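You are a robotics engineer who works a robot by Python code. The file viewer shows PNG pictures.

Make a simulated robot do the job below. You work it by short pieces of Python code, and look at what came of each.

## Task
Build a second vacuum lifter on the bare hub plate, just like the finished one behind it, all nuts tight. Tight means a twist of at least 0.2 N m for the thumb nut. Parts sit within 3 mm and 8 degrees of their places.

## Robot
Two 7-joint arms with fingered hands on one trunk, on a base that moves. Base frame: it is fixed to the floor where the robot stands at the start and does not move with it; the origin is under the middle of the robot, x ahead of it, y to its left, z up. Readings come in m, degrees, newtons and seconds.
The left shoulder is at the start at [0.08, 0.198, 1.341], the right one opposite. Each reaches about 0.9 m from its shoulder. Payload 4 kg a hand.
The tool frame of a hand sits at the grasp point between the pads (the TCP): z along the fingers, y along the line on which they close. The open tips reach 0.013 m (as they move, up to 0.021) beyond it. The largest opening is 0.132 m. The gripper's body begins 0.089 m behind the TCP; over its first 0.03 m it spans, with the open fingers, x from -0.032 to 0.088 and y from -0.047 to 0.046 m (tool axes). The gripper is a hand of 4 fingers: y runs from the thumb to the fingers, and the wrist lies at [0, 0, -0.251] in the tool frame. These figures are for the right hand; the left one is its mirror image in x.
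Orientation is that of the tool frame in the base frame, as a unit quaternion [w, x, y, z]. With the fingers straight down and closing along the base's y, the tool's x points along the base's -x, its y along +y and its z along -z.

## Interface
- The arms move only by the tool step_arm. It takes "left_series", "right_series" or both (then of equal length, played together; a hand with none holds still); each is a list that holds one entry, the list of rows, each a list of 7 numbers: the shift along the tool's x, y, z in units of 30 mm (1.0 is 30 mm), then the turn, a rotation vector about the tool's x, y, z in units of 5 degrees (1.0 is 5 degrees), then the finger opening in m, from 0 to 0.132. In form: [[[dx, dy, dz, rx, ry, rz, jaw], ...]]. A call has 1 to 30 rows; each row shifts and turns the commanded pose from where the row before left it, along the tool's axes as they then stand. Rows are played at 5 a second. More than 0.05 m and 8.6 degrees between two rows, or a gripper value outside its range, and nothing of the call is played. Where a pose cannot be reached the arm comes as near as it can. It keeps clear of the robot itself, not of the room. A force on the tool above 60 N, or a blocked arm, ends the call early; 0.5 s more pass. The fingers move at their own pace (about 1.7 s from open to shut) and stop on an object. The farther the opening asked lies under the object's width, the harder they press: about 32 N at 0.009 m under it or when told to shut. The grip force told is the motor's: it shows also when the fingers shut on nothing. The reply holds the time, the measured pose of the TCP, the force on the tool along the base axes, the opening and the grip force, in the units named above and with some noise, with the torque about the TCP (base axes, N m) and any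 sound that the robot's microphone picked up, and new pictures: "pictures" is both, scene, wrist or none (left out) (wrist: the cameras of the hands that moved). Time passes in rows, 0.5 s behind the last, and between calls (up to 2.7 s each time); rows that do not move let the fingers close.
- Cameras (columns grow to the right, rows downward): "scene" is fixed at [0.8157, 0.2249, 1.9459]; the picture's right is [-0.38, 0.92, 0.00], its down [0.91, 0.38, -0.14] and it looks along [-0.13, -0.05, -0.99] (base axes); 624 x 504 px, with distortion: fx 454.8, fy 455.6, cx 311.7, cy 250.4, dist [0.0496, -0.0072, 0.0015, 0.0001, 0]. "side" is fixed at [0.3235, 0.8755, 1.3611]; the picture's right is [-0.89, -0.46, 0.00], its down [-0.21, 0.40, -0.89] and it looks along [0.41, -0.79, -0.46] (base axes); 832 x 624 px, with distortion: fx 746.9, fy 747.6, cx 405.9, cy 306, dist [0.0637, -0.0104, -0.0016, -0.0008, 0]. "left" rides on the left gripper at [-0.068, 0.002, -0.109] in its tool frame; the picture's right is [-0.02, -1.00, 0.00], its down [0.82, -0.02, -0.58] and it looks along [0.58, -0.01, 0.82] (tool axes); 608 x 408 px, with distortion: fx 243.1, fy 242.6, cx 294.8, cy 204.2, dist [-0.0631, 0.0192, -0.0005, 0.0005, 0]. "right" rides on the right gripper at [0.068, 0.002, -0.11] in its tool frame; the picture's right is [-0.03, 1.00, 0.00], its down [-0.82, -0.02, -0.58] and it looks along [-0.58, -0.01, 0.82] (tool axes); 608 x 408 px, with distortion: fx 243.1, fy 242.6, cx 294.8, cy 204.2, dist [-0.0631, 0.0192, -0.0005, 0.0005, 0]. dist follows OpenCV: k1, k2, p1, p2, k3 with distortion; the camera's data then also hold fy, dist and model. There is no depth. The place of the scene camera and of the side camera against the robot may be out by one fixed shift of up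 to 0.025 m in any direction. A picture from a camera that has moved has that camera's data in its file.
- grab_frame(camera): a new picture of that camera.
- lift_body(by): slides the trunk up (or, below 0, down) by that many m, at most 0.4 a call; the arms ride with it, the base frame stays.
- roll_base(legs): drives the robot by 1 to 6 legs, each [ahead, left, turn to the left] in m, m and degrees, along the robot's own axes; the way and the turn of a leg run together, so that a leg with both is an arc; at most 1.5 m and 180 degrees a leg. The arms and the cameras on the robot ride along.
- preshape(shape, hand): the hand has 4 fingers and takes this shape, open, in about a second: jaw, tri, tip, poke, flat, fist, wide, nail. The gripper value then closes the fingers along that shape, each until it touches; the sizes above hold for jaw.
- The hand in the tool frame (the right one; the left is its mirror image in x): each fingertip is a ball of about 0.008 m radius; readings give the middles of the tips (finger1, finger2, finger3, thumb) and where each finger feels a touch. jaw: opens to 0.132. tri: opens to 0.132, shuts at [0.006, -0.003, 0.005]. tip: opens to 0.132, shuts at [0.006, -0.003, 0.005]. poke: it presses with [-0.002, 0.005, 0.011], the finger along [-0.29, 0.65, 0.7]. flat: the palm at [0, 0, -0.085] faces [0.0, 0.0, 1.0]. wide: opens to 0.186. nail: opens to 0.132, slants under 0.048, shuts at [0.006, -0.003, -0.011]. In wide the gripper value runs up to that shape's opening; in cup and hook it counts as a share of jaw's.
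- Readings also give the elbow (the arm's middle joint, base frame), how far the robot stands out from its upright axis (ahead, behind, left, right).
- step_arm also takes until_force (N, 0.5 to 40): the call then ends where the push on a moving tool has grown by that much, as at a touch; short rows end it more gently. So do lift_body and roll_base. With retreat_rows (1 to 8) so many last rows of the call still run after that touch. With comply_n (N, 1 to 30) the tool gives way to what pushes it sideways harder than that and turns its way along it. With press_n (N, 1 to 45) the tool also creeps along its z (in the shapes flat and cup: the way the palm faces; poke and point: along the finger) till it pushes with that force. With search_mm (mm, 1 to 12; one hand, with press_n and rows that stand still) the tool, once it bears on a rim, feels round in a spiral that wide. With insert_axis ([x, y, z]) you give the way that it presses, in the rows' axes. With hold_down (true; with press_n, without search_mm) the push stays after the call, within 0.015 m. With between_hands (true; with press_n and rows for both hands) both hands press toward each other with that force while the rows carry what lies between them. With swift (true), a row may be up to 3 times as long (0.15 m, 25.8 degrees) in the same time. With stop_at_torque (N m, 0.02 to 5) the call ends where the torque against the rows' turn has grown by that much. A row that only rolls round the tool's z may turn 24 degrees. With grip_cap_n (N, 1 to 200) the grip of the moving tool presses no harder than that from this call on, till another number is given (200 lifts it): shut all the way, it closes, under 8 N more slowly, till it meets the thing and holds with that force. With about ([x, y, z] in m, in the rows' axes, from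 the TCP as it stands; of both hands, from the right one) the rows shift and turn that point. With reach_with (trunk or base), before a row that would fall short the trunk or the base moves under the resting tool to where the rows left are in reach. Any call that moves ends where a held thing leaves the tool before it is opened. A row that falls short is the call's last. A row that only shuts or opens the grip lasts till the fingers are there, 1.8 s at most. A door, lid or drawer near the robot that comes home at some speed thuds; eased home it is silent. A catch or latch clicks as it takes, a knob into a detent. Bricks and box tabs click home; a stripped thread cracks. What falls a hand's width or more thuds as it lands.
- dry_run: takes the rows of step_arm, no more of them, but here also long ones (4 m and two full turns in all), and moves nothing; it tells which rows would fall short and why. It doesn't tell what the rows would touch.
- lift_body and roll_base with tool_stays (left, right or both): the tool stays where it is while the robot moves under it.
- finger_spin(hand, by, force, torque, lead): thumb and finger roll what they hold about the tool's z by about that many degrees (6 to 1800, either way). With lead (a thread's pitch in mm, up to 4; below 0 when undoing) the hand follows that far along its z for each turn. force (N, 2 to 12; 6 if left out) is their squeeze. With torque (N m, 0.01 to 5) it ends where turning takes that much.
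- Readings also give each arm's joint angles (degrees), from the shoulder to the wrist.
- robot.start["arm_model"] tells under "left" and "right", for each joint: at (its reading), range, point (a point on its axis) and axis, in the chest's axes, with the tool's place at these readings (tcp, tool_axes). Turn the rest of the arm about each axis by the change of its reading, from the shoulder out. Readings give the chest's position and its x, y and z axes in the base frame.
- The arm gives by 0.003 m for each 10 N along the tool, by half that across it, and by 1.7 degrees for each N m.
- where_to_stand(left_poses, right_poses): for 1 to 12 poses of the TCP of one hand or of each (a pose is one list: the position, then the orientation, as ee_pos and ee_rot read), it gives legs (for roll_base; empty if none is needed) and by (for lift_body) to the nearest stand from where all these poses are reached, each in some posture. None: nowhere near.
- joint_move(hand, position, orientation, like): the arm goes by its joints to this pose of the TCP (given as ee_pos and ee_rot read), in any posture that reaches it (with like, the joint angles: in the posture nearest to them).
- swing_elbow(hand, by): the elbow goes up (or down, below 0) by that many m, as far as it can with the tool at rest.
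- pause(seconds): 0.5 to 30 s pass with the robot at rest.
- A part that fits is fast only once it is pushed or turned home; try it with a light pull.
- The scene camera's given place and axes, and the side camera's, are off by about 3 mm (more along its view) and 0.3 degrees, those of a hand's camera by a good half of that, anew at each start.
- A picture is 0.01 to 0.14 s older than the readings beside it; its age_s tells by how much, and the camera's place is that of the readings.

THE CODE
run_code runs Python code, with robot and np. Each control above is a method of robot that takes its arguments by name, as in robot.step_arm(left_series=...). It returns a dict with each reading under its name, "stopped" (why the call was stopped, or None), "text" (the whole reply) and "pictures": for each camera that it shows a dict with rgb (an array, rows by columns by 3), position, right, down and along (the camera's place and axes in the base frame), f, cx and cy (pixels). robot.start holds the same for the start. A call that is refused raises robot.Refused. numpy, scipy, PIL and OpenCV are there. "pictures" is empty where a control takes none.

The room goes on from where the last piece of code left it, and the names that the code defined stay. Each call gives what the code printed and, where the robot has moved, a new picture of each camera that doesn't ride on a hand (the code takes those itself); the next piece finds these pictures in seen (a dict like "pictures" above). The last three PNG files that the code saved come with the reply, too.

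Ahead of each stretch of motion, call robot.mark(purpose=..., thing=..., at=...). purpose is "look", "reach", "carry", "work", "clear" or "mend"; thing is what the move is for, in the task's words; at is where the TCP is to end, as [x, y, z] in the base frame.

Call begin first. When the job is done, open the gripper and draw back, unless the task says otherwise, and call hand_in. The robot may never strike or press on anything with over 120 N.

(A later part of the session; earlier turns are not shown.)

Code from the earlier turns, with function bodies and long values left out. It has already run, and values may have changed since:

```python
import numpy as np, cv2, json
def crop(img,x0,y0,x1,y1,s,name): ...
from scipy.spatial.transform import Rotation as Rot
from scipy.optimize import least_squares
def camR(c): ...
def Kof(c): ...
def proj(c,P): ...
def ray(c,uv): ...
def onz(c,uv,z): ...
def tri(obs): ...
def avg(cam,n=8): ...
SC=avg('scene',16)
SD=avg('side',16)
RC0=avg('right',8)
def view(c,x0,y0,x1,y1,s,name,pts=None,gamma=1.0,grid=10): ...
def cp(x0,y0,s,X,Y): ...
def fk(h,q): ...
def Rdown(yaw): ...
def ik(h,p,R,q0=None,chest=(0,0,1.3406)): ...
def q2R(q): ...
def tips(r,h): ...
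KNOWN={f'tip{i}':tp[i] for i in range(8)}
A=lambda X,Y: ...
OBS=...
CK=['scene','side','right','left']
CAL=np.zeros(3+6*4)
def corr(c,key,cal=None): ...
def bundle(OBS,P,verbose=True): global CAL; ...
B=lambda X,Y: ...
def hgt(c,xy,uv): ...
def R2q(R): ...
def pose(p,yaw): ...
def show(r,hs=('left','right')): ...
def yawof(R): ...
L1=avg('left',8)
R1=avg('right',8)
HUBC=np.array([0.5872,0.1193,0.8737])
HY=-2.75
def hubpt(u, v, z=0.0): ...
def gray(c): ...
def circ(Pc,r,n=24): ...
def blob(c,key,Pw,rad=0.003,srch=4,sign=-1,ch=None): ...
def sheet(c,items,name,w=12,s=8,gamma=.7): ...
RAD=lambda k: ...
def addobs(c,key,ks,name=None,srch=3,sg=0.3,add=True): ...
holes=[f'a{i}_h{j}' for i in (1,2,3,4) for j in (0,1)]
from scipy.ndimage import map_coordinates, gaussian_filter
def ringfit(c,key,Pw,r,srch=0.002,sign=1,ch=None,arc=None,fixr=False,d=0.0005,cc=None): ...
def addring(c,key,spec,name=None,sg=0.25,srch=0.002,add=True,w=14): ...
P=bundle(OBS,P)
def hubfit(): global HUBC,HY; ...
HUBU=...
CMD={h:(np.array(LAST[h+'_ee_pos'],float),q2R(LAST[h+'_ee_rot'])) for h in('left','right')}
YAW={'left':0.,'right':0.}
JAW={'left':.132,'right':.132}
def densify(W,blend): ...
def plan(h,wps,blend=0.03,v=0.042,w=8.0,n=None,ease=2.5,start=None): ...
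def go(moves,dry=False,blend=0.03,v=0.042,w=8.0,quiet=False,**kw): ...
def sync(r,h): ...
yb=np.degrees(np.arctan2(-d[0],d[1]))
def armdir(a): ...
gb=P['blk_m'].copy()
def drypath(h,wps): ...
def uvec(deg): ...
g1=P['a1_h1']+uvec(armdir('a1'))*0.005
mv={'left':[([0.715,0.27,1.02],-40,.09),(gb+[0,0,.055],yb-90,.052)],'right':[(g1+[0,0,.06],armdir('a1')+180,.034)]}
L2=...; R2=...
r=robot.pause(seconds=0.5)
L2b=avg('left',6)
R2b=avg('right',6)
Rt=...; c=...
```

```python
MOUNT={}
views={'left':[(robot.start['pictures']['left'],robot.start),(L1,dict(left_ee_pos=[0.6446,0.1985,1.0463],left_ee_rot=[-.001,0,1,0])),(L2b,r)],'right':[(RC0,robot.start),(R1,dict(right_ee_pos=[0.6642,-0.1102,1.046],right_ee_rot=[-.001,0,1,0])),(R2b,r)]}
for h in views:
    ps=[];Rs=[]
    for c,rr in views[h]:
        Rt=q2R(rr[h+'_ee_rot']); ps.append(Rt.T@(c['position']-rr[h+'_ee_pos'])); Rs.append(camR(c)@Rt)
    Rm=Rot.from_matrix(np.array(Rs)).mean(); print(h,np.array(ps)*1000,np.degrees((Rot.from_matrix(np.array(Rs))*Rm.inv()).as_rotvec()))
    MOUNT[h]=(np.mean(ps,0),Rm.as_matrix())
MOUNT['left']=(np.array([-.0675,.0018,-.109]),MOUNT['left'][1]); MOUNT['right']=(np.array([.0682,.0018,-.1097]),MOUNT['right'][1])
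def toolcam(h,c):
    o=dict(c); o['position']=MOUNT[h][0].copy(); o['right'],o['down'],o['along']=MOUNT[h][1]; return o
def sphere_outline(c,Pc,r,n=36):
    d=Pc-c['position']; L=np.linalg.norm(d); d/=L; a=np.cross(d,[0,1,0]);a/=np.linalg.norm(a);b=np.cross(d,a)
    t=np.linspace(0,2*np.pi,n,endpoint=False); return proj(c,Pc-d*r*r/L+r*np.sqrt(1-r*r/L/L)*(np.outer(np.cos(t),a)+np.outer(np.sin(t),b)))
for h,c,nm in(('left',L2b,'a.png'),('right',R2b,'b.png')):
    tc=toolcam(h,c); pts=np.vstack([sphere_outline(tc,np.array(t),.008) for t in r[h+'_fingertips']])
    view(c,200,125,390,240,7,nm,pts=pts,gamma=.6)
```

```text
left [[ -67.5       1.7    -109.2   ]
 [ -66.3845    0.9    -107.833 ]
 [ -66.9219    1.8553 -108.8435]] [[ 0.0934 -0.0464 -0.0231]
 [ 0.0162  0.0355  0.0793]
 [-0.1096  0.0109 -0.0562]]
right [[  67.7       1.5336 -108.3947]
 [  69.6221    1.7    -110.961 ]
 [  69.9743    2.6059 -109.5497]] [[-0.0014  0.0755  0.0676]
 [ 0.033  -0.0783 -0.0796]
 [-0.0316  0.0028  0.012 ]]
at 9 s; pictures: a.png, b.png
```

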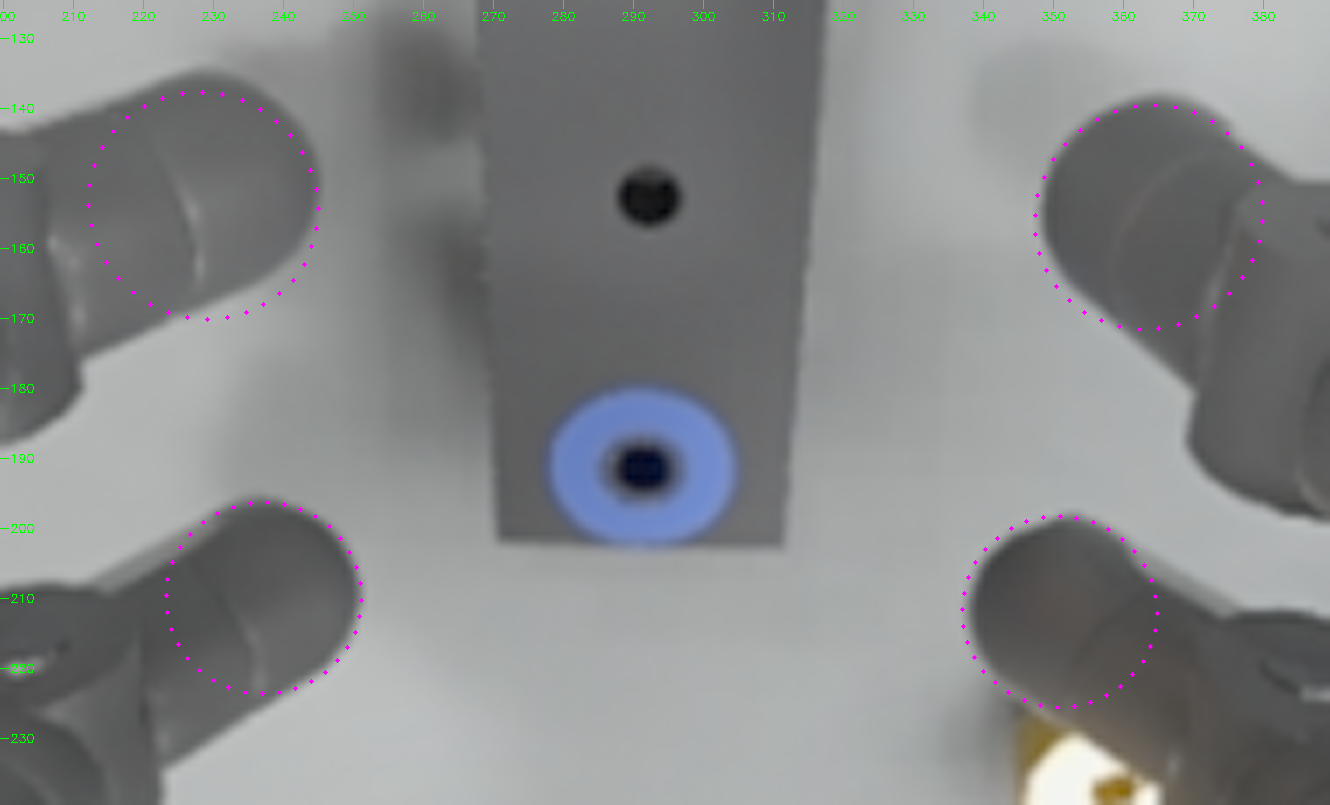

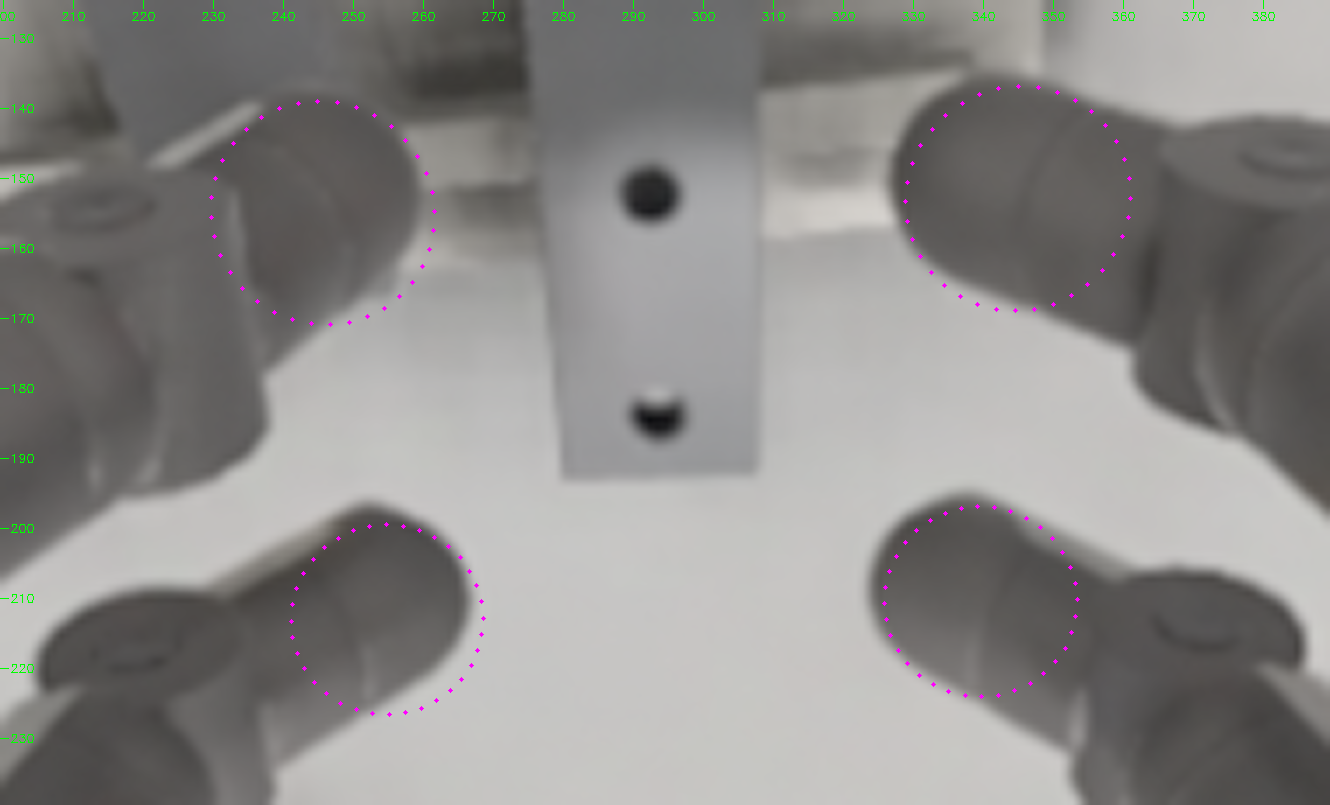

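```python
import inspect
VP={}
def bundle(OBS,P,verbose=True):
    global CAL
    from scipy.sparse import lil_matrix
    names=sorted({o[2] for o in OBS if o[2] not in KNOWN}); idx={n:i for i,n in enumerate(names)}
    groups={}
    for o in OBS: groups.setdefault(id(o[1]),[]).append(o)
    G=list(groups.values()); hg=[i for i,g in enumerate(G) if g[0][0] in('right','left')]
    sig=np.r_[[.015]*3,[.002,.002,.004]+[np.radians(.25)]*3,[.002,.002,.004]+[np.radians(.25)]*3,[.001]*3+[np.radians(.15)]*3,[.001]*3+[np.radians(.15)]*3]
    sgp=np.array([.001]*3+[np.radians(.1)]*3)
    x0=np.r_[CAL,np.ravel([VP.get(id(G[i][0][1]),np.zeros(6)) for i in hg]),np.ravel([P[n] for n in names])]; nb=27+6*len(hg)
    def f(x,det=False):
        pts=x[nb:].reshape(-1,3); res=[x[:27]/sig,x[27:nb]/np.tile(sgp,len(hg))]; D=[]
        for gi,g in enumerate(G):
            cal=x[:27]
            if gi in hg:
                cal=cal.copy(); i=CK.index(g[0][0]); j=hg.index(gi); cal[3+6*i:9+6*i]+=x[27+6*j:33+6*j]
            c=corr0(g[0][1],g[0][0],cal)
            X=np.array([KNOWN[o[2]] if o[2] in KNOWN else pts[idx[o[2]]] for o in g])
            e=proj(c,X)-np.array([o[3] for o in g]); res.append((e/np.array([o[4] for o in g])[:,None]).ravel())
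            if det: D+=[(o[0],o[2],np.round(ee,1)) for o,ee in zip(g,e) if np.abs(ee).max()>2*o[4]]
        return D if det else np.concatenate(res)
    s=least_squares(f,x0,x_scale=1e-3,loss='soft_l1',f_scale=2,max_nfev=15)
    CAL=s.x[:27].copy(); out=dict(P); out.update({n:s.x[nb:].reshape(-1,3)[i] for n,i in idx.items()})
    for j,gi in enumerate(hg): VP[id(G[gi][0][1])]=s.x[27+6*j:33+6*j].copy()
    if verbose:
        print('shift',CAL[:3]); 
        for i,k in enumerate(CK): print(k,CAL[3+6*i:6+6*i]*1000,np.degrees(CAL[6+6*i:9+6*i]))
        for gi in hg: v=VP[id(G[gi][0][1])]; print('view',G[gi][0][0],np.round(v[:3]*1000,1),np.round(np.degrees(v[3:]),2))
        print('outliers',f(s.x,True))
    return out
corr0=corr
KEEP=[]
def corr(c,key):
    cal=CAL.copy(); i=CK.index(key); cal[3+6*i:9+6*i]+=VP.get(id(c),0); return corr0(c,key,cal)
MOUNT['right']=(MOUNT['right'][0]+np.array([.00065,.0007,0])@MOUNT['right'][1],MOUNT['right'][1])
MOUNT['left']=(MOUNT['left'][0]+np.array([-.00045,.0005,0])@MOUNT['left'][1],MOUNT['left'][1])
def tcp_of(h,c):
    cc=corr(c,h); i=CK.index(h); Rm=Rot.from_rotvec(CAL[6+6*i:9+6*i]).as_matrix()@MOUNT[h][1]
    Rt=camR(cc).T@Rm; return cc['position']-Rt@MOUNT[h][0],Rt
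addring(L2b,'left',[('blk_w',.0045),('blk_m',.0032),('blk_b',.0033)],srch=.004)
addring(R2b,'right',[(k,.0033) for k in holes if k not in('a3_h0','a1_h0')])
addobs(L2b,'left',['gauge','nut4'],srch=6); addobs(R2b,'right',['nut3'])
Z=lambda X,Y:cp(0,0,2,X,Y)
OBS+=[('left',L2b,'sil',Z(1132,66),.8),('right',R2b,'a1_p',Z(573,47),.6),('right',R2b,'a3_p',Z(157,106),.7),('right',R2b,'a4_p',Z(173,392),.7),('right',R2b,'hub_c2',Z(1039,469),.8)]
P=bundle(OBS,P); hubfit()
for h,c in(('left',L2b),('right',R2b)):
    p,Rt=tcp_of(h,c); print(h,p,yawof(Rt),np.degrees(Rt[:2,2]),'cmd',CMD[h][0],'read',r[h+'_ee_pos'])
for k in holes+['a1_p','a2_p','a3_p','a4_p','blk_w','blk_m','blk_b','nut4','nut3']: print(k,P[k])
```

```text
blk_w [-1.7  2.9] r 4.9 q 9.8; blk_m [-1.5  3. ] r 3.3 q 4.4; blk_b [-1.8  3.2] r 3.3 q 4.0; 
a1_h1 [ 1.5 -0. ] r 3.3 q 5.4; a2_h0 [1.2 0.3] r 3.4 q 3.4; a2_h1 [1.4 0.9] r 3.4 q 3.5; a3_h1 [0.9 0.3] r 3.0 q 4.6; a4_h0 [0.5 0.8] r 3.2 q 5.3; a4_h1 [0.8 1.2] r 3.2 q 5.0; 
gauge [3.8 4.2] 25.0; nut4 [1.4 3.2] 29.5; 
nut3 [-0.9  0.1] 17.4; 
shift [-0.003  -0.0013 -0.0137]
scene [0.4282 0.7662 3.3499] [ 0.0943 -0.2234  0.0557]
side [ 0.7411 -0.7564  0.1234] [ 0.1184 -0.0268  0.1916]
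right [ 0.0727  1.0675 -0.6296] [ 0.096  -0.0113 -0.0343]
left [ 0.1223  0.2125 -0.5654] [ 0.0739 -0.0255  0.0597]
view right [ 0.   0.5 -0.9] [ 0.03 -0.03  0.02]
view left [ 0.7  1.  -0.9] [ 0.04 -0.   -0.04]
view right [-0.5  0.3  0.5] [ 0.01 -0.    0.  ]
view left [-0.6 -0.7  0.3] [-0.01 -0.01  0.07]
view right [ 0.5  0.1 -0.3] [ 0.    0.02 -0.04]
outliers []
hub [0.5874 0.1213 0.8743] [0.5872 0.1213] -2.611558431117365
left [0.7203 0.3938 0.9382] -105.83401190719903 [ 0.3033 -0.1597] cmd [0.7236 0.3957 0.936 ] read [0.7203, 0.3944, 0.9388]
right [ 0.7897 -0.1524  0.9555] 82.25753699714211 [-0.398  0.077] cmd [ 0.791  -0.1506  0.954 ] read [0.7907, -0.1506, 0.9547]
a1_h0 [ 0.7956 -0.1174  0.8918]
a1_h1 [ 0.792  -0.1454  0.8915]
a2_h0 [ 0.8356 -0.2353  0.8918]
a2_h1 [ 0.8352 -0.2072  0.8921]
a3_h0 [ 0.8909 -0.1234  0.8911]
a3_h1 [ 0.8891 -0.1511  0.8916]
a4_h0 [ 0.9273 -0.2369  0.892 ]
a4_h1 [ 0.9303 -0.209   0.8917]
a1_p [ 0.7815 -0.2249  0.9298]
a2_p [ 0.8338 -0.1505  0.931 ]
a3_p [ 0.8845 -0.2313  0.9294]
a4_p [ 0.9355 -0.1543  0.9295]
blk_w [0.7148 0.3647 0.8839]
blk_m [0.7236 0.3966 0.8838]
blk_b [0.7327 0.4285 0.8838]
nut4 [0.6842 0.5019 0.8737]
nut3 [ 0.8822 -0.0179  0.8733]
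at 9 s; pictures: none, as the robot has not moved
```

```python
def setcmd(h,c):
    p,Rt=tcp_of(h,c); CMD[h]=(p,Rt); y=yawof(Rt); YAW[h]=y+360*round((YAW[h]-y)/360)
setcmd('left',L2b); setcmd('right',R2b)
def grip(h,j,n=1,**kw):
    r=robot.step_arm(**{h+'_series':[[[0,0,0,0,0,0,j]]*n]},**kw); JAW[h]=j; show(r,[h]); print('  tips',r[h+'_fingertips']); return r
d=P['blk_b']-P['blk_w']; yb=np.degrees(np.arctan2(-d[0],d[1]))
gb=(P['blk_b']+P['blk_w'])/2; gb[2]=0.881
robot.mark(purpose='reach',thing='manifold block',at=[float(x) for x in gb])
r=go({'left':[(gb,yb-90,.042)]},v=.02)
r=grip('left',0.02)
L3=avg('left',6); view(L3,150,90,450,300,4,'a.png',pts=proj(corr(L3,'left'),list(P.values())),grid=50,gamma=.7)
```

```text
t 10.4 stopped None
  left [0.7238 0.3962 0.8791] yaw -105.94 tilt [-0.3   0.21] F [0.7, -0.6, 0.5] T [-0.01, 0.0, 0.04] op 0.0426 gf 0.1 q [27.2, -9.5, 38.3, 73.7, 45.9, -128.6, 3.0]
  >> left joints allow a turn about the tool's z of: [180.0, -180.0]
  err mm [ 0.1 -0.4 -1.9] rows 6
t 11.6 stopped None
  left [0.7233 0.3977 0.8786] yaw -105.85 tilt [-0.39  0.14] F [-0.3, 0.3, 0.6] T [-0.01, -0.01, -0.04] op 0.0304 gf 31.4 q [27.3, -9.6, 38.2, 73.8, 45.8, -128.6, 2.9]
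  >> left_mean force: [-0.21, 0.06, 0.2] | left_touch: [[-0.0181, 0.0182, 0.0038], [0.0175, 0.0177, 0.0034], [0.0178, -0.0167, 0.0043], [-0.018, -0.0158, 0.0042]] | right_mean force: [-0.06, 0.0, -0.07] | left joints allow a turn about the tool's z of: [180.0, -180.0]
  tips [[-0.018, 0.0221, 0.0036], [0.0181, 0.0219, 0.0048], [0.0183, -0.0212, 0.004], [-0.0188, -0.0205, 0.0046]]
at 12 s; pictures: scene, side, a.png
```

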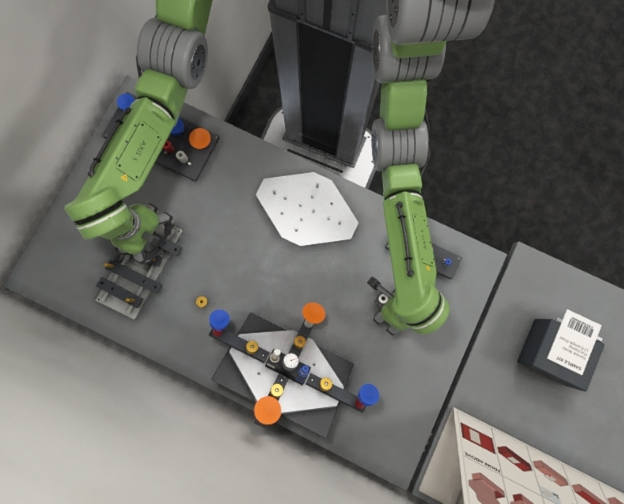

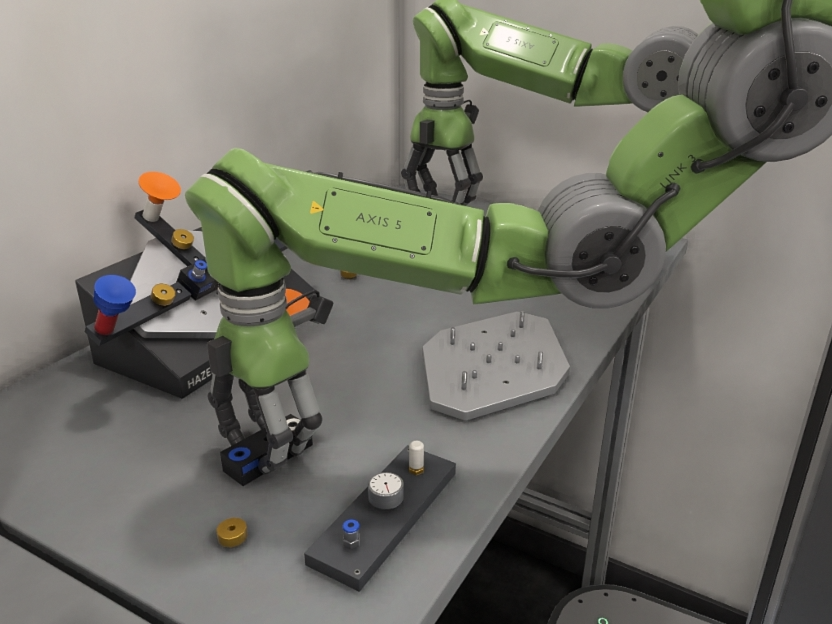

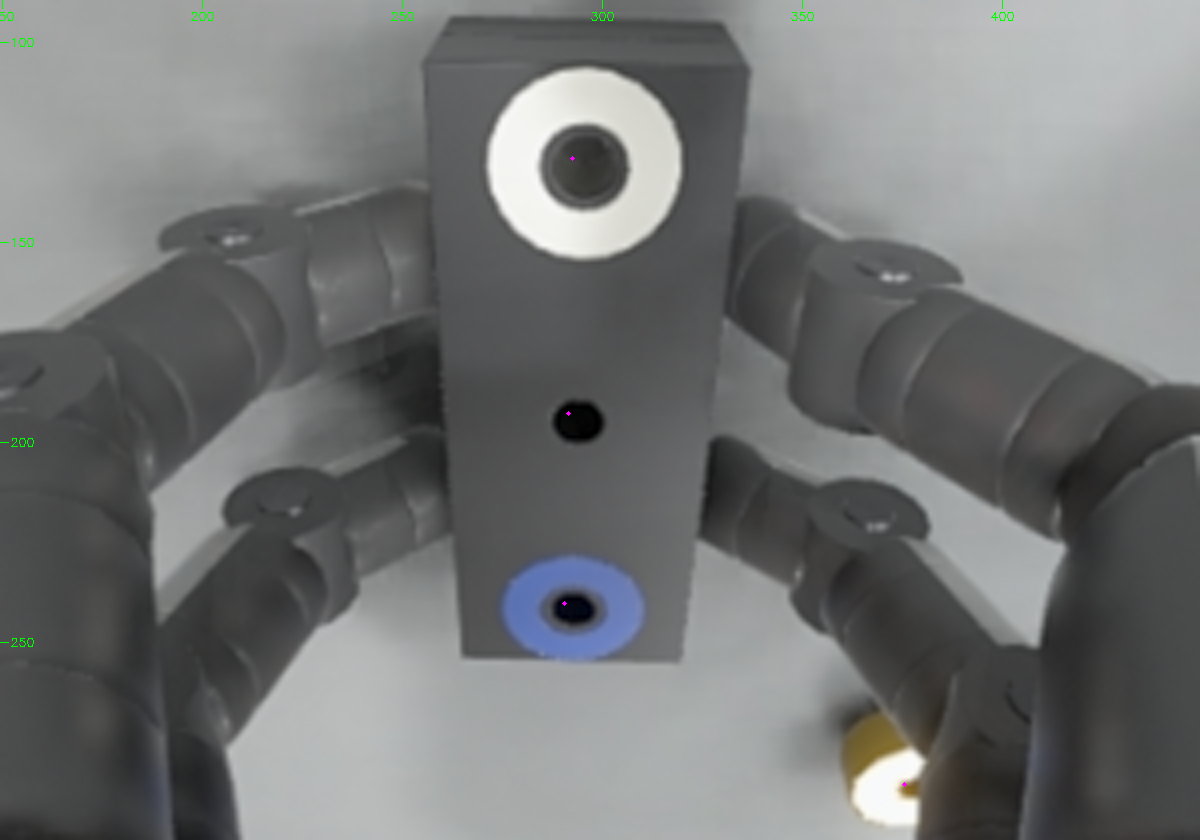

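```python
def tcam(h,c):
    """camera in a 'hand' frame: origin TCP, axes as base at yaw 0 (z up)"""
    i=CK.index(h); Rm=Rot.from_rotvec(CAL[6+6*i:9+6*i]).as_matrix()@MOUNT[h][1]; D=Rdown(0)
    o=dict(c); o['position']=D@MOUNT[h][0]; o['right'],o['down'],o['along']=Rm@D.T; return o
def inhand_block(c,z0):
    tc=tcam('left',c); uv=[]
    for x,rr,sg,ch in((.033,.0103,-1,None),(0,.0033,1,None),(-.033,.0103,-1,(-1,0,1))):
        Pc,r_,q=ringfit(c,'left',np.array([x,0,z0]),rr,.003,sign=sg,ch=ch,cc=tc); uv.append(proj(tc,Pc)[0]); print(Pc*1000,round(r_*1000,2),round(q,1))
    def f(x): return (proj(tc,[x[:3]+s*.0331*uvec(x[3]) for s in(1,0,-1)])-uv).ravel()
    s=least_squares(f,[0,0,z0,0]); print('block in hand',s.x[:3]*1000,s.x[3],np.round(s.fun,2)); return s.x
ih=inhand_block(L3,0.005)
def Rz(a): return Rot.from_euler('z',a,degrees=True).as_matrix()
yt=HY-90-ih[3]
tb=HUBC+[0,0,.022]-Rz(yt)@ih[:3]; print(tb,yt)
p0=CMD['left'][0]
mv={'left':[(p0+[0,0,.055],YAW['left'],.02),(tb+[0,0,.05],yt,.02),(tb+[0,0,.018],yt,.02)]}
r=go(mv,dry=True,blend=.025,v=.035)
if 'every row' in r['text']:
    robot.mark(purpose='carry',thing='manifold block',at=[float(x) for x in tb])
    r=go(mv,blend=.025,v=.035)
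    L4=avg('left',6); 
    def hubwire():
        pts=[]
        for k,(u,v) in HUBU.items():
            hh=.022 if k[0]=='s' else .0095; pts+=[circ(hubpt(u,v),.003,10),circ(hubpt(u,v,hh),.003,10)]
        return np.vstack(pts+[[P[k] for k in P if k.startswith('hub_')]])
    view(L4,60,0,548,300,3,'a.png',pts=proj(corr(L4,'left'),hubwire()),grid=50,gamma=1)
```

```text
[31.9622  0.8973  5.    ] 10.51 10.7
[-1.1859  0.7191  5.    ] 3.31 5.1
[-34.5866   0.7051   5.    ] 10.51 4.6
block in hand [-0.9588  0.7799  5.4684] 0.17974493349924506 [ 0.05 -0.05 -0.11  0.13  0.06 -0.09]
[0.5865 0.1204 0.8908] -92.79130336461661
14 rows: every row is in reach
left fingertips at the last pose, as now bent (base frame): [[0.607, 0.102, 0.903], [0.609, 0.138, 0.903], [0.566, 0.14, 0.904], [0.564, 0.104, 0.903]]
t 14.7 stopped None
  left [0.5863 0.1201 0.9091] yaw -93.08 tilt [-0.49  0.01] F [0.3, 0.3, -1.3] T [-0.02, 0.0, -0.01] op 0.0303 gf 31.9 q [-24.9, -50.8, 58.2, 95.7, 47.1, -130.0, 68.8]
  >> left_touch: [[-0.0176, 0.0181, 0.0039], [0.0177, 0.0185, 0.0033], [0.0176, -0.0162, 0.004], [-0.018, -0.017, 0.0042]] | left joints allow a turn about the tool's z of: [260.0, -110.0]
  err mm [-0.2 -0.3  0.3] rows 14
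at 15 s; pictures: scene, side, a.png
```

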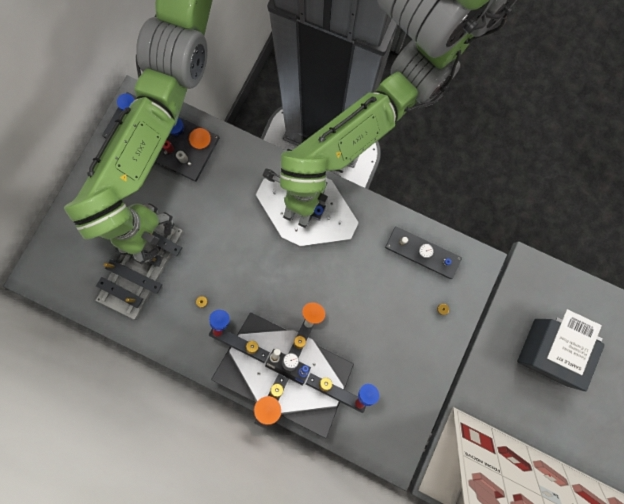

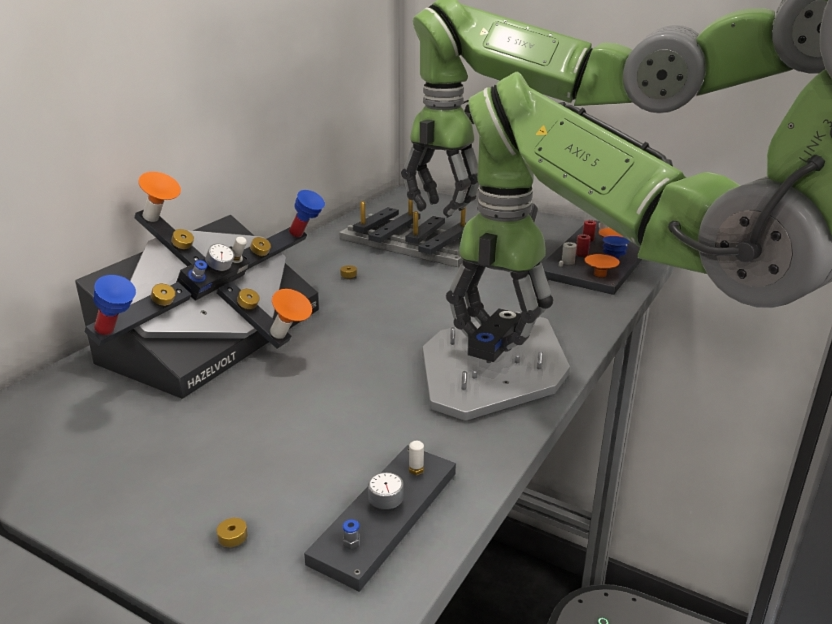

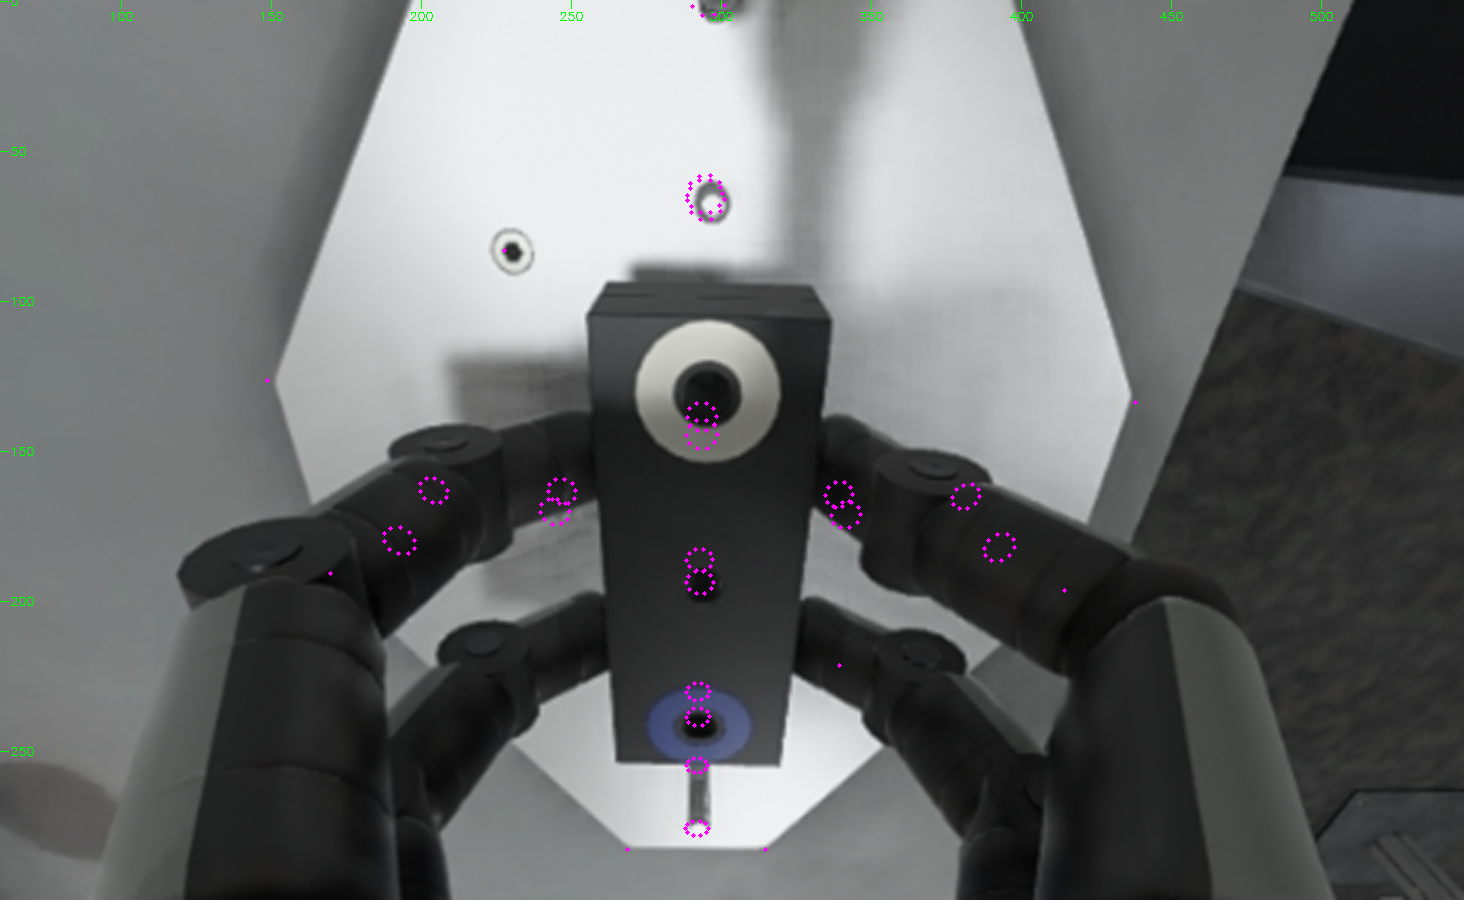

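```python
def hubuv(p):
    a=np.radians(HY); d=np.array(p)-HUBC; return np.array([d@[-np.sin(a),np.cos(a),0],d@[np.cos(a),np.sin(a),0]])
print({k:np.round(hubuv(P[k])*1000,1) for k in P if k.startswith('hub_')})
OCT=np.array([.1248,.022,.0236,.0878])
def octpts(o=None,infl=0,step=.003):
    U,v1,u2,V=OCT if o is None else o
    c=np.array([(U,-v1),(U,v1),(u2,V),(-u2,V),(-U,v1),(-U,-v1),(-u2,-V),(u2,-V)]); X=[];N=[]
    for i in range(8):
        a,b=c[i],c[(i+1)%8]; L=np.linalg.norm(b-a); t=(b-a)/L; n=np.array([t[1],-t[0]])
        for s in np.linspace(.08,.92,14 if i%2==0 else 34): X.append(a+(b-a)*s+n*infl);N.append(n)
    X=np.array(X);N=np.array(N); eu=hubpt(1,0)-HUBC; ev=hubpt(0,1)-HUBC
    return HUBC+np.outer(X[:,0],eu)+np.outer(X[:,1],ev),np.outer(N[:,0],eu)+np.outer(N[:,1],ev)
def edgesearch(cc,g,X,N,rng,dark=70,ming=12):
    uv=proj(cc,X); T=np.cross(N,[0,0,1.]); t=proj(cc,X+T*.001)-uv; t/=np.linalg.norm(t,axis=1)[:,None]; n=np.c_[t[:,1],-t[:,0]]
    n*=np.sign(((proj(cc,X+N*.001)-uv)*n).sum(1))[:,None]
    s=np.arange(-rng-3,rng+3.01,.25); H,W=g.shape; out=[]
    for i in range(len(X)):
        if not(6<uv[i,0]<W-7 and 6<uv[i,1]<H-7): continue
        pr=np.mean([map_coordinates(g,(uv[i]+np.outer(s,n[i])+t[i]*k).T[::-1],order=1,mode='nearest') for k in(-1,0,1)],0)
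        d=gaussian_filter(pr,2.5,order=1)*-4; j=12+np.argmax(d[12:-12])
        if d[j]<ming or j in(12,len(s)-13) or pr[j+11]<dark or pr[j-11]<pr[j+11]+25: continue
        w=np.clip(d[j-5:j+6]-d[j]*.5,0,None); out.append((i,uv[i]+n[i]*(w@s[j-5:j+6])/w.sum(),n[i]))
    return out
def pnp(c,h,pts=(),hub=True,screws=('hub_s1','hub_s2'),name=None,box=(60,0,548,300),s=2,extra=None,dark=70,sp=.0015):
    KEEP.append(c); VP.pop(id(c),None); g=gray(c); base=corr(c,h); R0=camR(base); x=np.zeros(7)
    def cam(x):
        o=dict(base); o['position']=base['position']+x[:3]; R=R0@Rot.from_rotvec(x[3:6]).as_matrix().T; o['right'],o['down'],o['along']=R; return o
    sig=np.array([sp]*3+[np.radians(.12)]*2+[np.radians(.3),.0003]); pts=list(pts); E=[]; sc=[]
    for it,rng in enumerate((5,2.5,1.5)):
        if hub:
            X,N=octpts(infl=x[6]); E=edgesearch(cam(x),g,X,N,rng,dark); X,N=octpts(); ii=[e[0] for e in E]
            if it>0:
                sc=[]
                for k in screws:
                    uv,q=blob(c,h,P[k],.002,2)
                    if uv is not None and q>15: sc.append((P[k],uv,.25))
        def f(x):
            cc=cam(x); res=[x/sig]
            if E: res.append(((proj(cc,X[ii]+N[ii]*x[6])-[e[1] for e in E])*[e[2] for e in E]).sum(1)/.7)
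            for Pw,uv,sg in pts+sc: res.append((proj(cc,Pw)[0]-uv)/sg)
            return np.concatenate(res)
        so=least_squares(f,x,x_scale=1e-3,loss='cauchy',f_scale=1.5); x=so.x
        cc=cam(x); raw=corr0(c,h,np.zeros(27)); i=CK.index(h)
        VP[id(c)]=np.r_[camR(raw)@(cc['position']-raw['position']),Rot.from_matrix(camR(cc)@camR(raw).T).as_rotvec()]-CAL[3+6*i:9+6*i]
    e=so.fun[7:7+len(E)]*.7
    print('pnp d',np.round(x[:3]*1000,2),np.round(np.degrees(x[3:6]),2),'infl %.2f'%(x[6]*1000),'edges',len(E),'med %.2f'%(np.median(np.abs(e)) if len(e) else 0),'pts',np.round(so.fun[7+len(E):],1))
    if name:
        pp=[e[1] for e in E]+list(proj(cc,hubwire()))+([] if extra is None else list(proj(cc,extra)))
        view(c,*box,s,name,pts=pp,grid=50)
    return E
def hubwire():
    pts=[]
    for k,(u,v) in HUBU.items():
        hh=.022 if k[0]=='s' else .0095; pts+=[circ(hubpt(u,v),.003,8),circ(hubpt(u,v,hh),.003,8)]
    return np.vstack(pts+[[P['hub_s1'],P['hub_s2']]])
# calibrate the outline on the free views
EE=[]
for c,h in((SC,'scene'),(SD,'side'),(L1,'left'),(R1,'right')):
    X,N=octpts(); cc=corr(c,h); E=edgesearch(cc,gray(c),X,N,2.5,60,6); EE.append((cc,E))
def f(x):
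    X,N=octpts(x[:4]); X=(X-HUBC)@Rz(x[6]).T+HUBC+[x[4],x[5],0]
    return np.concatenate([((proj(cc,X[[e[0] for e in E]])-[e[1] for e in E])*[e[2] for e in E]).sum(1) for cc,E in EE])
s=least_squares(f,np.r_[OCT,0,0,0],x_scale=[1e-3]*6+[1],loss='cauchy',f_scale=.4); print(s.x*1000,[len(E) for _,E in EE],np.median(np.abs(s.fun)))
OCT=s.x[:4]
E=pnp(L4,'left',name='a.png',s=3)
ih=inhand_block(L4,0.0055)
p,Rt=tcp_of('left',L4); Rw=Rt@Rdown(0).T; print(p,yawof(Rt),np.degrees(Rt[:2,2]))
bc=p+Rw@ih[:3]; print('block top centre',bc,'vs hub',(bc-HUBC)*1000,'yaw err',yawof(Rt)+90+ih[3]-HY)
```

```text
{'hub_s1': array([-48. ,  35.9]), 'hub_s2': array([ 48. , -35.9]), 'hub_c1': array([-124.1,   21.6]), 'hub_c2': array([-125.1,  -22.4]), 'hub_c3': array([-22.4, -88.2]), 'hub_c4': array([ 24.5, -87.9]), 'hub_c5': array([124.5, -22.2]), 'hub_c6': array([124.7,  21.6]), 'hub_c7': array([23. , 88.1]), 'hub_c8': array([-24.1,  87.4])}
[124.9044  21.761   24.0124  87.6594   0.0987   0.2254 -46.9273] [192, 167, 160, 84] 0.11782321852471285
pnp d [ 1.22 -0.88  1.32] [0.05 0.01 0.29] infl -0.30 edges 110 med 0.08 pts [0.5 0.2]
[32.2991  0.9799  5.5   ] 10.41 8.3
[-0.7013  0.3155  5.5   ] 3.41 2.3
[-33.8791   0.7945   5.5   ] 10.46 3.0
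block in hand [-0.8145  0.6916  5.4128] 0.26086484131483295 [ 0.32 -0.03 -0.74  0.08  0.43 -0.05]
[0.5868 0.1179 0.9099] -92.87812708903262 [-0.3621  0.1722]
block top centre [0.5876 0.1187 0.9153] vs hub [ 0.2468 -2.6074 41.0487] yaw err -0.005703816600418854
at 15 s; pictures: a.png
```

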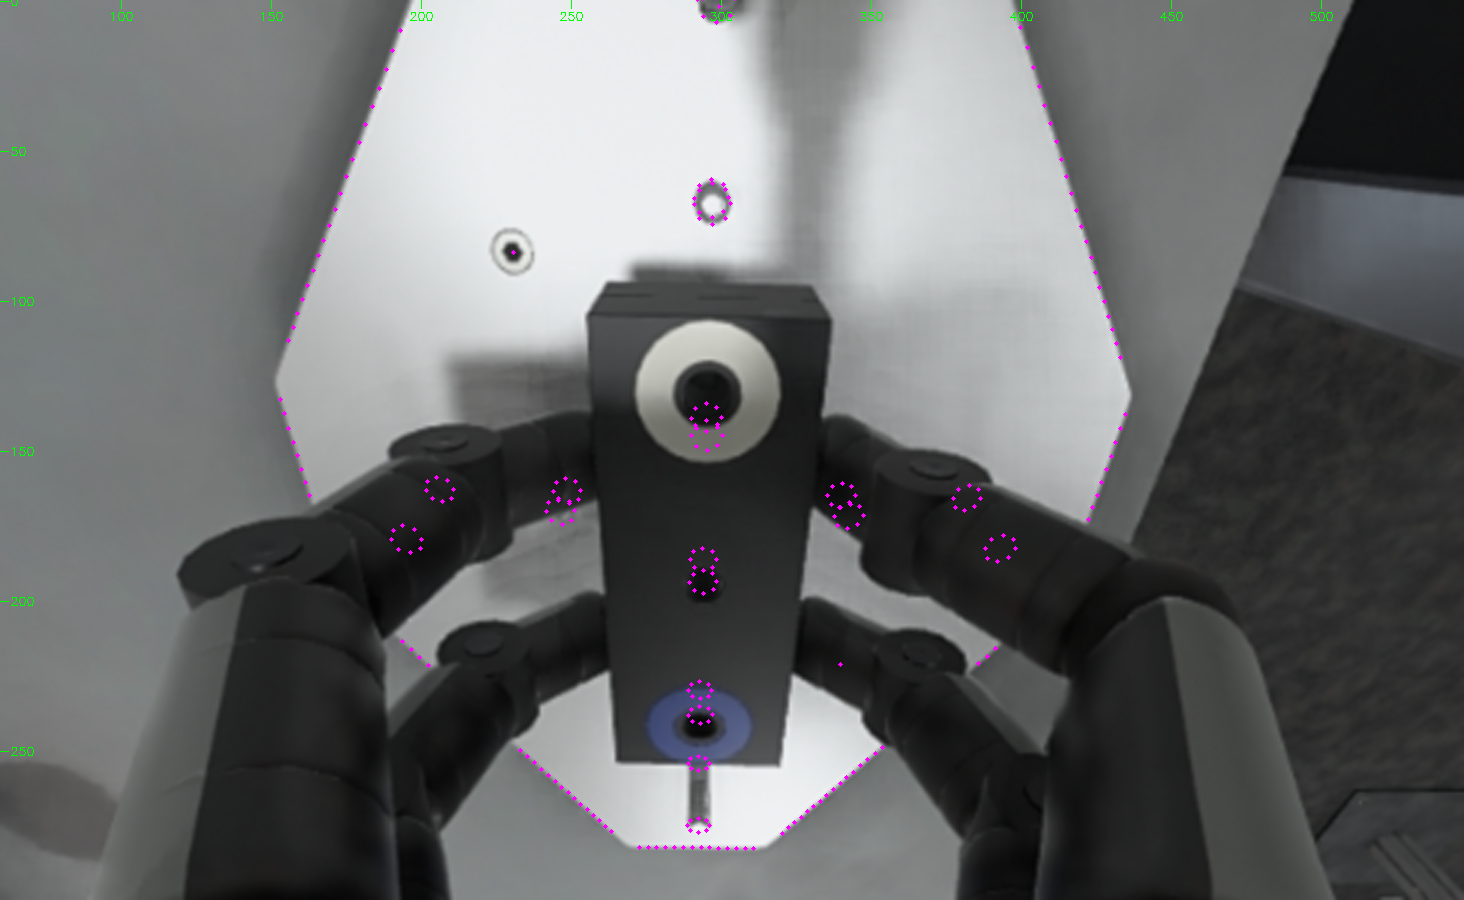

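```python
def rel(h,dps,jaw=None,dyaw=0,**kw):
    """rows of base-frame shifts (m), orientation kept (dyaw spread over the rows)"""
    p,R=CMD[h]; rows=[]; j=JAW[h] if jaw is None else jaw; n=len(dps)
    js=j if hasattr(j,'__len__') else [j]*n
    for d,jj in zip(dps,js):
        Rn=Rz(dyaw/n)@R; rows.append([float(x) for x in np.r_[R.T@np.array(d,float)/.03,np.degrees(Rot.from_matrix(R.T@Rn).as_rotvec())/5,jj]]); p=p+np.array(d); R=Rn
    r=robot.step_arm(**{h+'_series':[rows]},**kw); JAW[h]=js[-1]
    CMD[h]=(p,R); YAW[h]+=dyaw
    if r['stopped'] or 'press_n' in kw: CMD[h]=(np.array(r[h+'_ee_pos'],float),R)
    show(r,[h]); return r
SDn=avg('side',6); sd=corr(SD,'side')
for s_,rr in((1,.0104),):
    pw=p+Rw@(ih[:3]+s_*.0331*uvec(ih[3])); Pc,r_,q=ringfit(SDn,'side',pw,.0045,.003,cc=sd); print('side check',(Pc-pw)*1000)
e=HUBC-bc
r=rel('left',[[e[0]*.6,e[1]*.6,-.003],[e[0]*.4,e[1]*.4,-.0035]])
L5=avg('left',6); pnp(L5,'left')
p,Rt=tcp_of('left',L5); Rw=Rt@Rdown(0).T; ih=np.array([-.0009,.0008,.0054,.2]); bc=p+Rw@ih[:3]; print(p,np.degrees(Rt[:2,2]),'vs hub',(bc-HUBC)*1000,'yaw err',yawof(Rt)+90+ih[3]-HY)
```

```text
side check [0.167  0.6932 0.    ]
t 15.4 stopped None
  left [0.5874 0.123  0.9015] yaw -93.16 tilt [-0.41 -0.07] F [0.8, -0.9, 0.5] T [-0.02, 0.03, 0.01] op 0.0303 gf 31.8 q [-24.0, -50.4, 56.7, 95.9, 46.1, -128.2, 66.8]
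  >> left_touch: [[-0.0179, 0.0179, 0.0035], [0.0175, 0.0178, 0.0041], [0.0181, -0.016, 0.0033], [-0.0169, -0.0154, 0.0047]] | left joints allow a turn about the tool's z of: [250.0, -110.0]
pnp d [ 1.83 -0.88  1.2 ] [0.13 0.   0.27] infl -0.30 edges 111 med 0.07 pts [0.6 0.1]
[0.5863 0.1209 0.9023] [-0.3656 -0.0658] vs hub [-0.1507  0.4461 33.4353] yaw err -0.1451069450250171
at 15 s; pictures: scene, side
```

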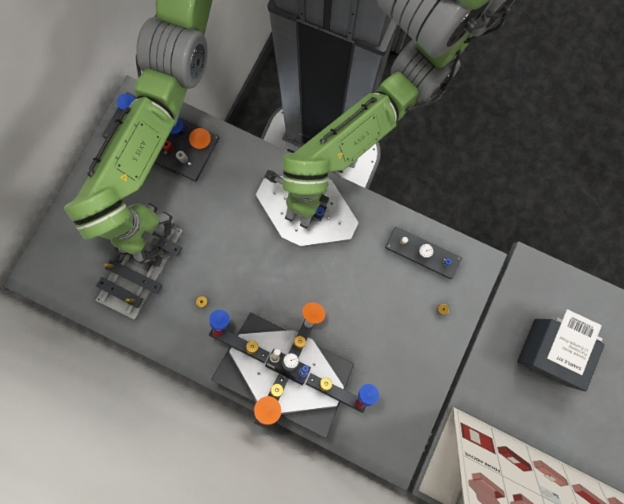

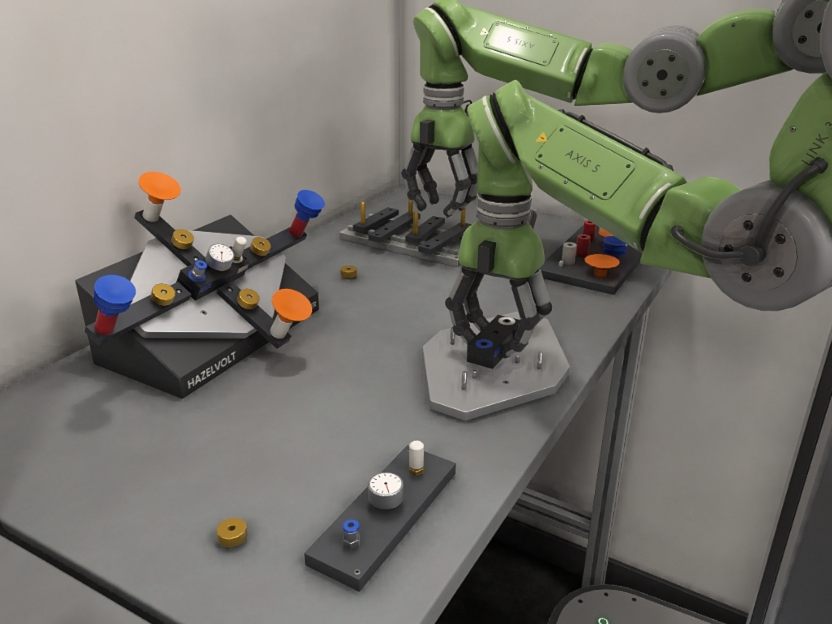

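```python
z0=r['left_ee_pos'][2]
r=rel('left',[[0.0001,-0.0003,-.002]]+[[0,0,-.002]]*7,until_force=10)
print('went',z0-r['left_ee_pos'][2])
```

```text
t 17.5 stopped stopped in row 8 (left hand): the force on the tool changed by as much as was asked; the commanded pose now lies on the row's line, as far along as the tool got
  left [0.5871 0.123  0.8912] yaw -93.08 tilt [-0.4   0.09] F [0.3, -0.3, 1.1] T [0.0, -0.03, 0.03] op 0.0308 gf 32.2 q [-24.0, -49.6, 55.3, 95.1, 44.7, -126.2, 65.4]
  >> left_touch: [[-0.0174, 0.0178, 0.0045], [0.0176, 0.0183, 0.0043], [0.0176, -0.0171, 0.0042], [-0.0191, -0.0157, 0.0041]] | left joints allow a turn about the tool's z of: [250.0, -110.0] | stopped in row 8 (left hand): the force on the tool changed by as much as was asked; the commanded pose now lies on the row's line, as far along as the tool got
went 0.010299999999999976
at 18 s; pictures: scene, side
```

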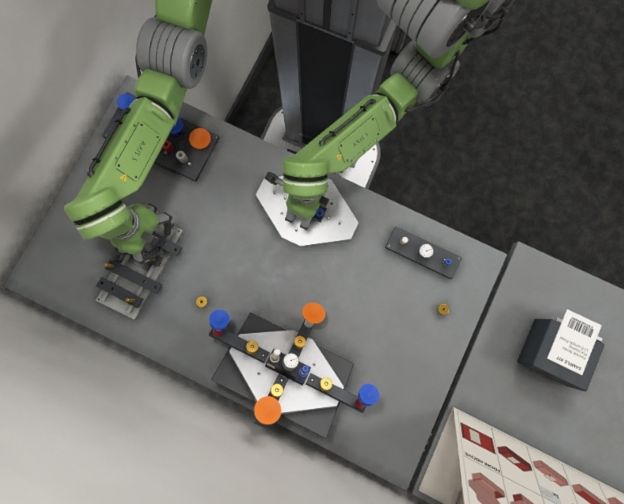

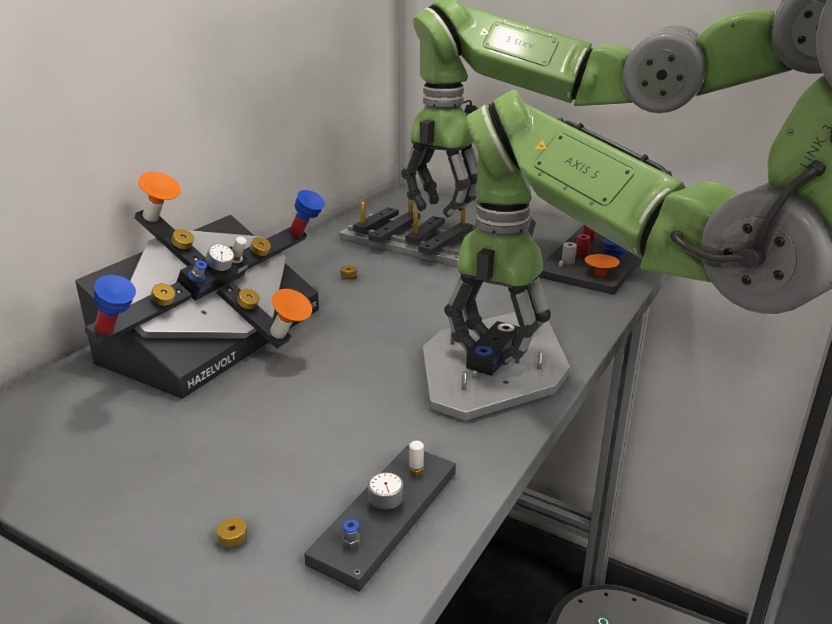

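```python
robot.mark(purpose='work',thing='manifold block',at=[float(x) for x in tb])
r=rel('left',[[0,0,0]]*5,press_n=15)
L6=avg('left',6); pnp(L6,'left'); ih=inhand_block(L6,.0055)
p,Rt=tcp_of('left',L6); Rw=Rt@Rdown(0).T; bc=p+Rw@ih[:3]; print(p,np.degrees(Rt[:2,2]),'vs hub',(bc-HUBC)*1000,'yaw err',yawof(Rt)+90+ih[3]-HY)
```

```text
t 18.7 stopped None
  left [0.5871 0.123  0.8907] yaw -93.24 tilt [-0.17 -0.16] F [-1.5, 0.9, 14.2] T [0.0, 0.03, -0.01] op 0.0309 gf 32.2 q [-23.9, -49.4, 55.0, 95.1, 44.4, -125.7, 65.0]
  >> left_mean force: [-0.81, 0.16, 11.34] | left_touch: [[-0.018, 0.0179, 0.0038], [0.0182, 0.0169, 0.0039], [0.0182, -0.0173, 0.0041], [-0.019, -0.0165, 0.004]] | right_mean force: [0.0, 0.01, 0.0] | left joints allow a turn about the tool's z of: [250.0, -110.0]
pnp d [ 1.67 -0.88 -0.58] [0.03 0.01 0.22] infl -0.29 edges 106 med 0.07 pts [0.6 0.1]
[32.0518  0.5675  5.5   ] 10.5 8.3
[-1.3422  0.5024  5.5   ] 3.19 2.3
[-34.7087   0.2113   5.5   ] 10.55 2.9
block in hand [-0.7528  0.4432  6.381 ] 0.28585135939899076 [-0.06  0.    0.15 -0.01 -0.08  0.01]
[0.5872 0.1209 0.892 ] [-0.0569 -0.1207] vs hub [ 0.3183  0.4152 24.0772] yaw err -0.08333556273290599
at 19 s; pictures: scene, side
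```

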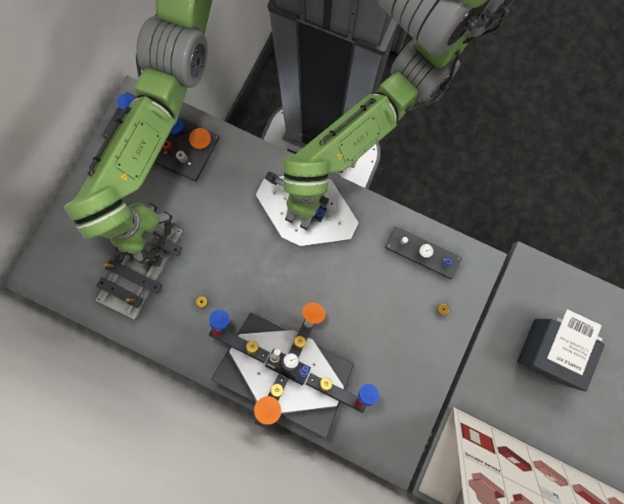

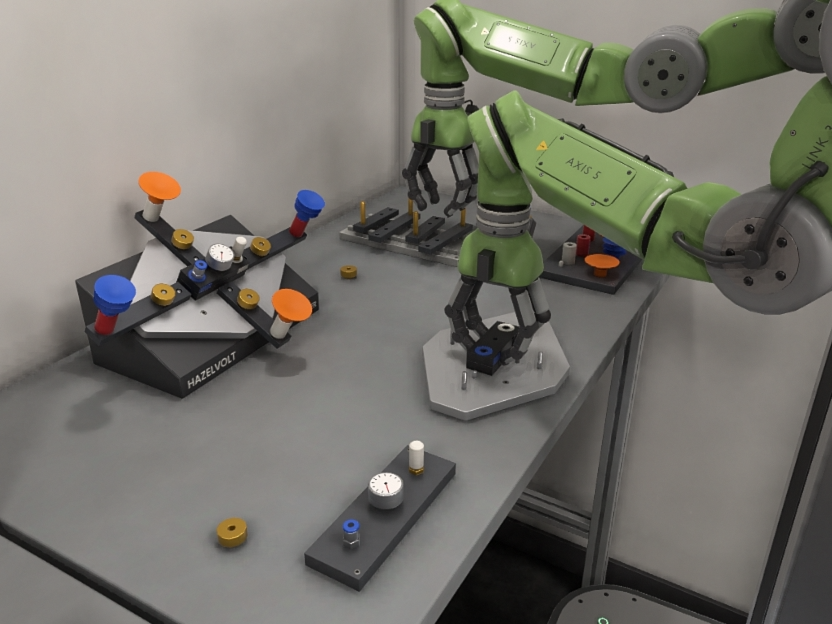

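```python
sd=corr(SD,'side'); B=lambda X,Y:cp(200,400,5,X,Y)
for t,b in (((213,339),(219,436)),((106,267),(118,357)),((562,140),(566,227))):
    pt=onz(sd,B(*t),P['blk_m'][2]); print(pt,'height',P['blk_m'][2]-hgt(sd,pt,B(*b)))
SDn=avg('side',8)
view(SDn,440,300,560,400,9,'a.png',gamma=.7)
view(L6,220,70,370,170,7,'b.png',gamma=.7)
```

```text
[0.7183 0.4424 0.8838] height 0.023432698965059284
[0.7506 0.4348 0.8838] height 0.022215244434421355
[0.6948 0.3595 0.8838] height 0.02217411199721442
at 19 s; pictures: a.png, b.png
```

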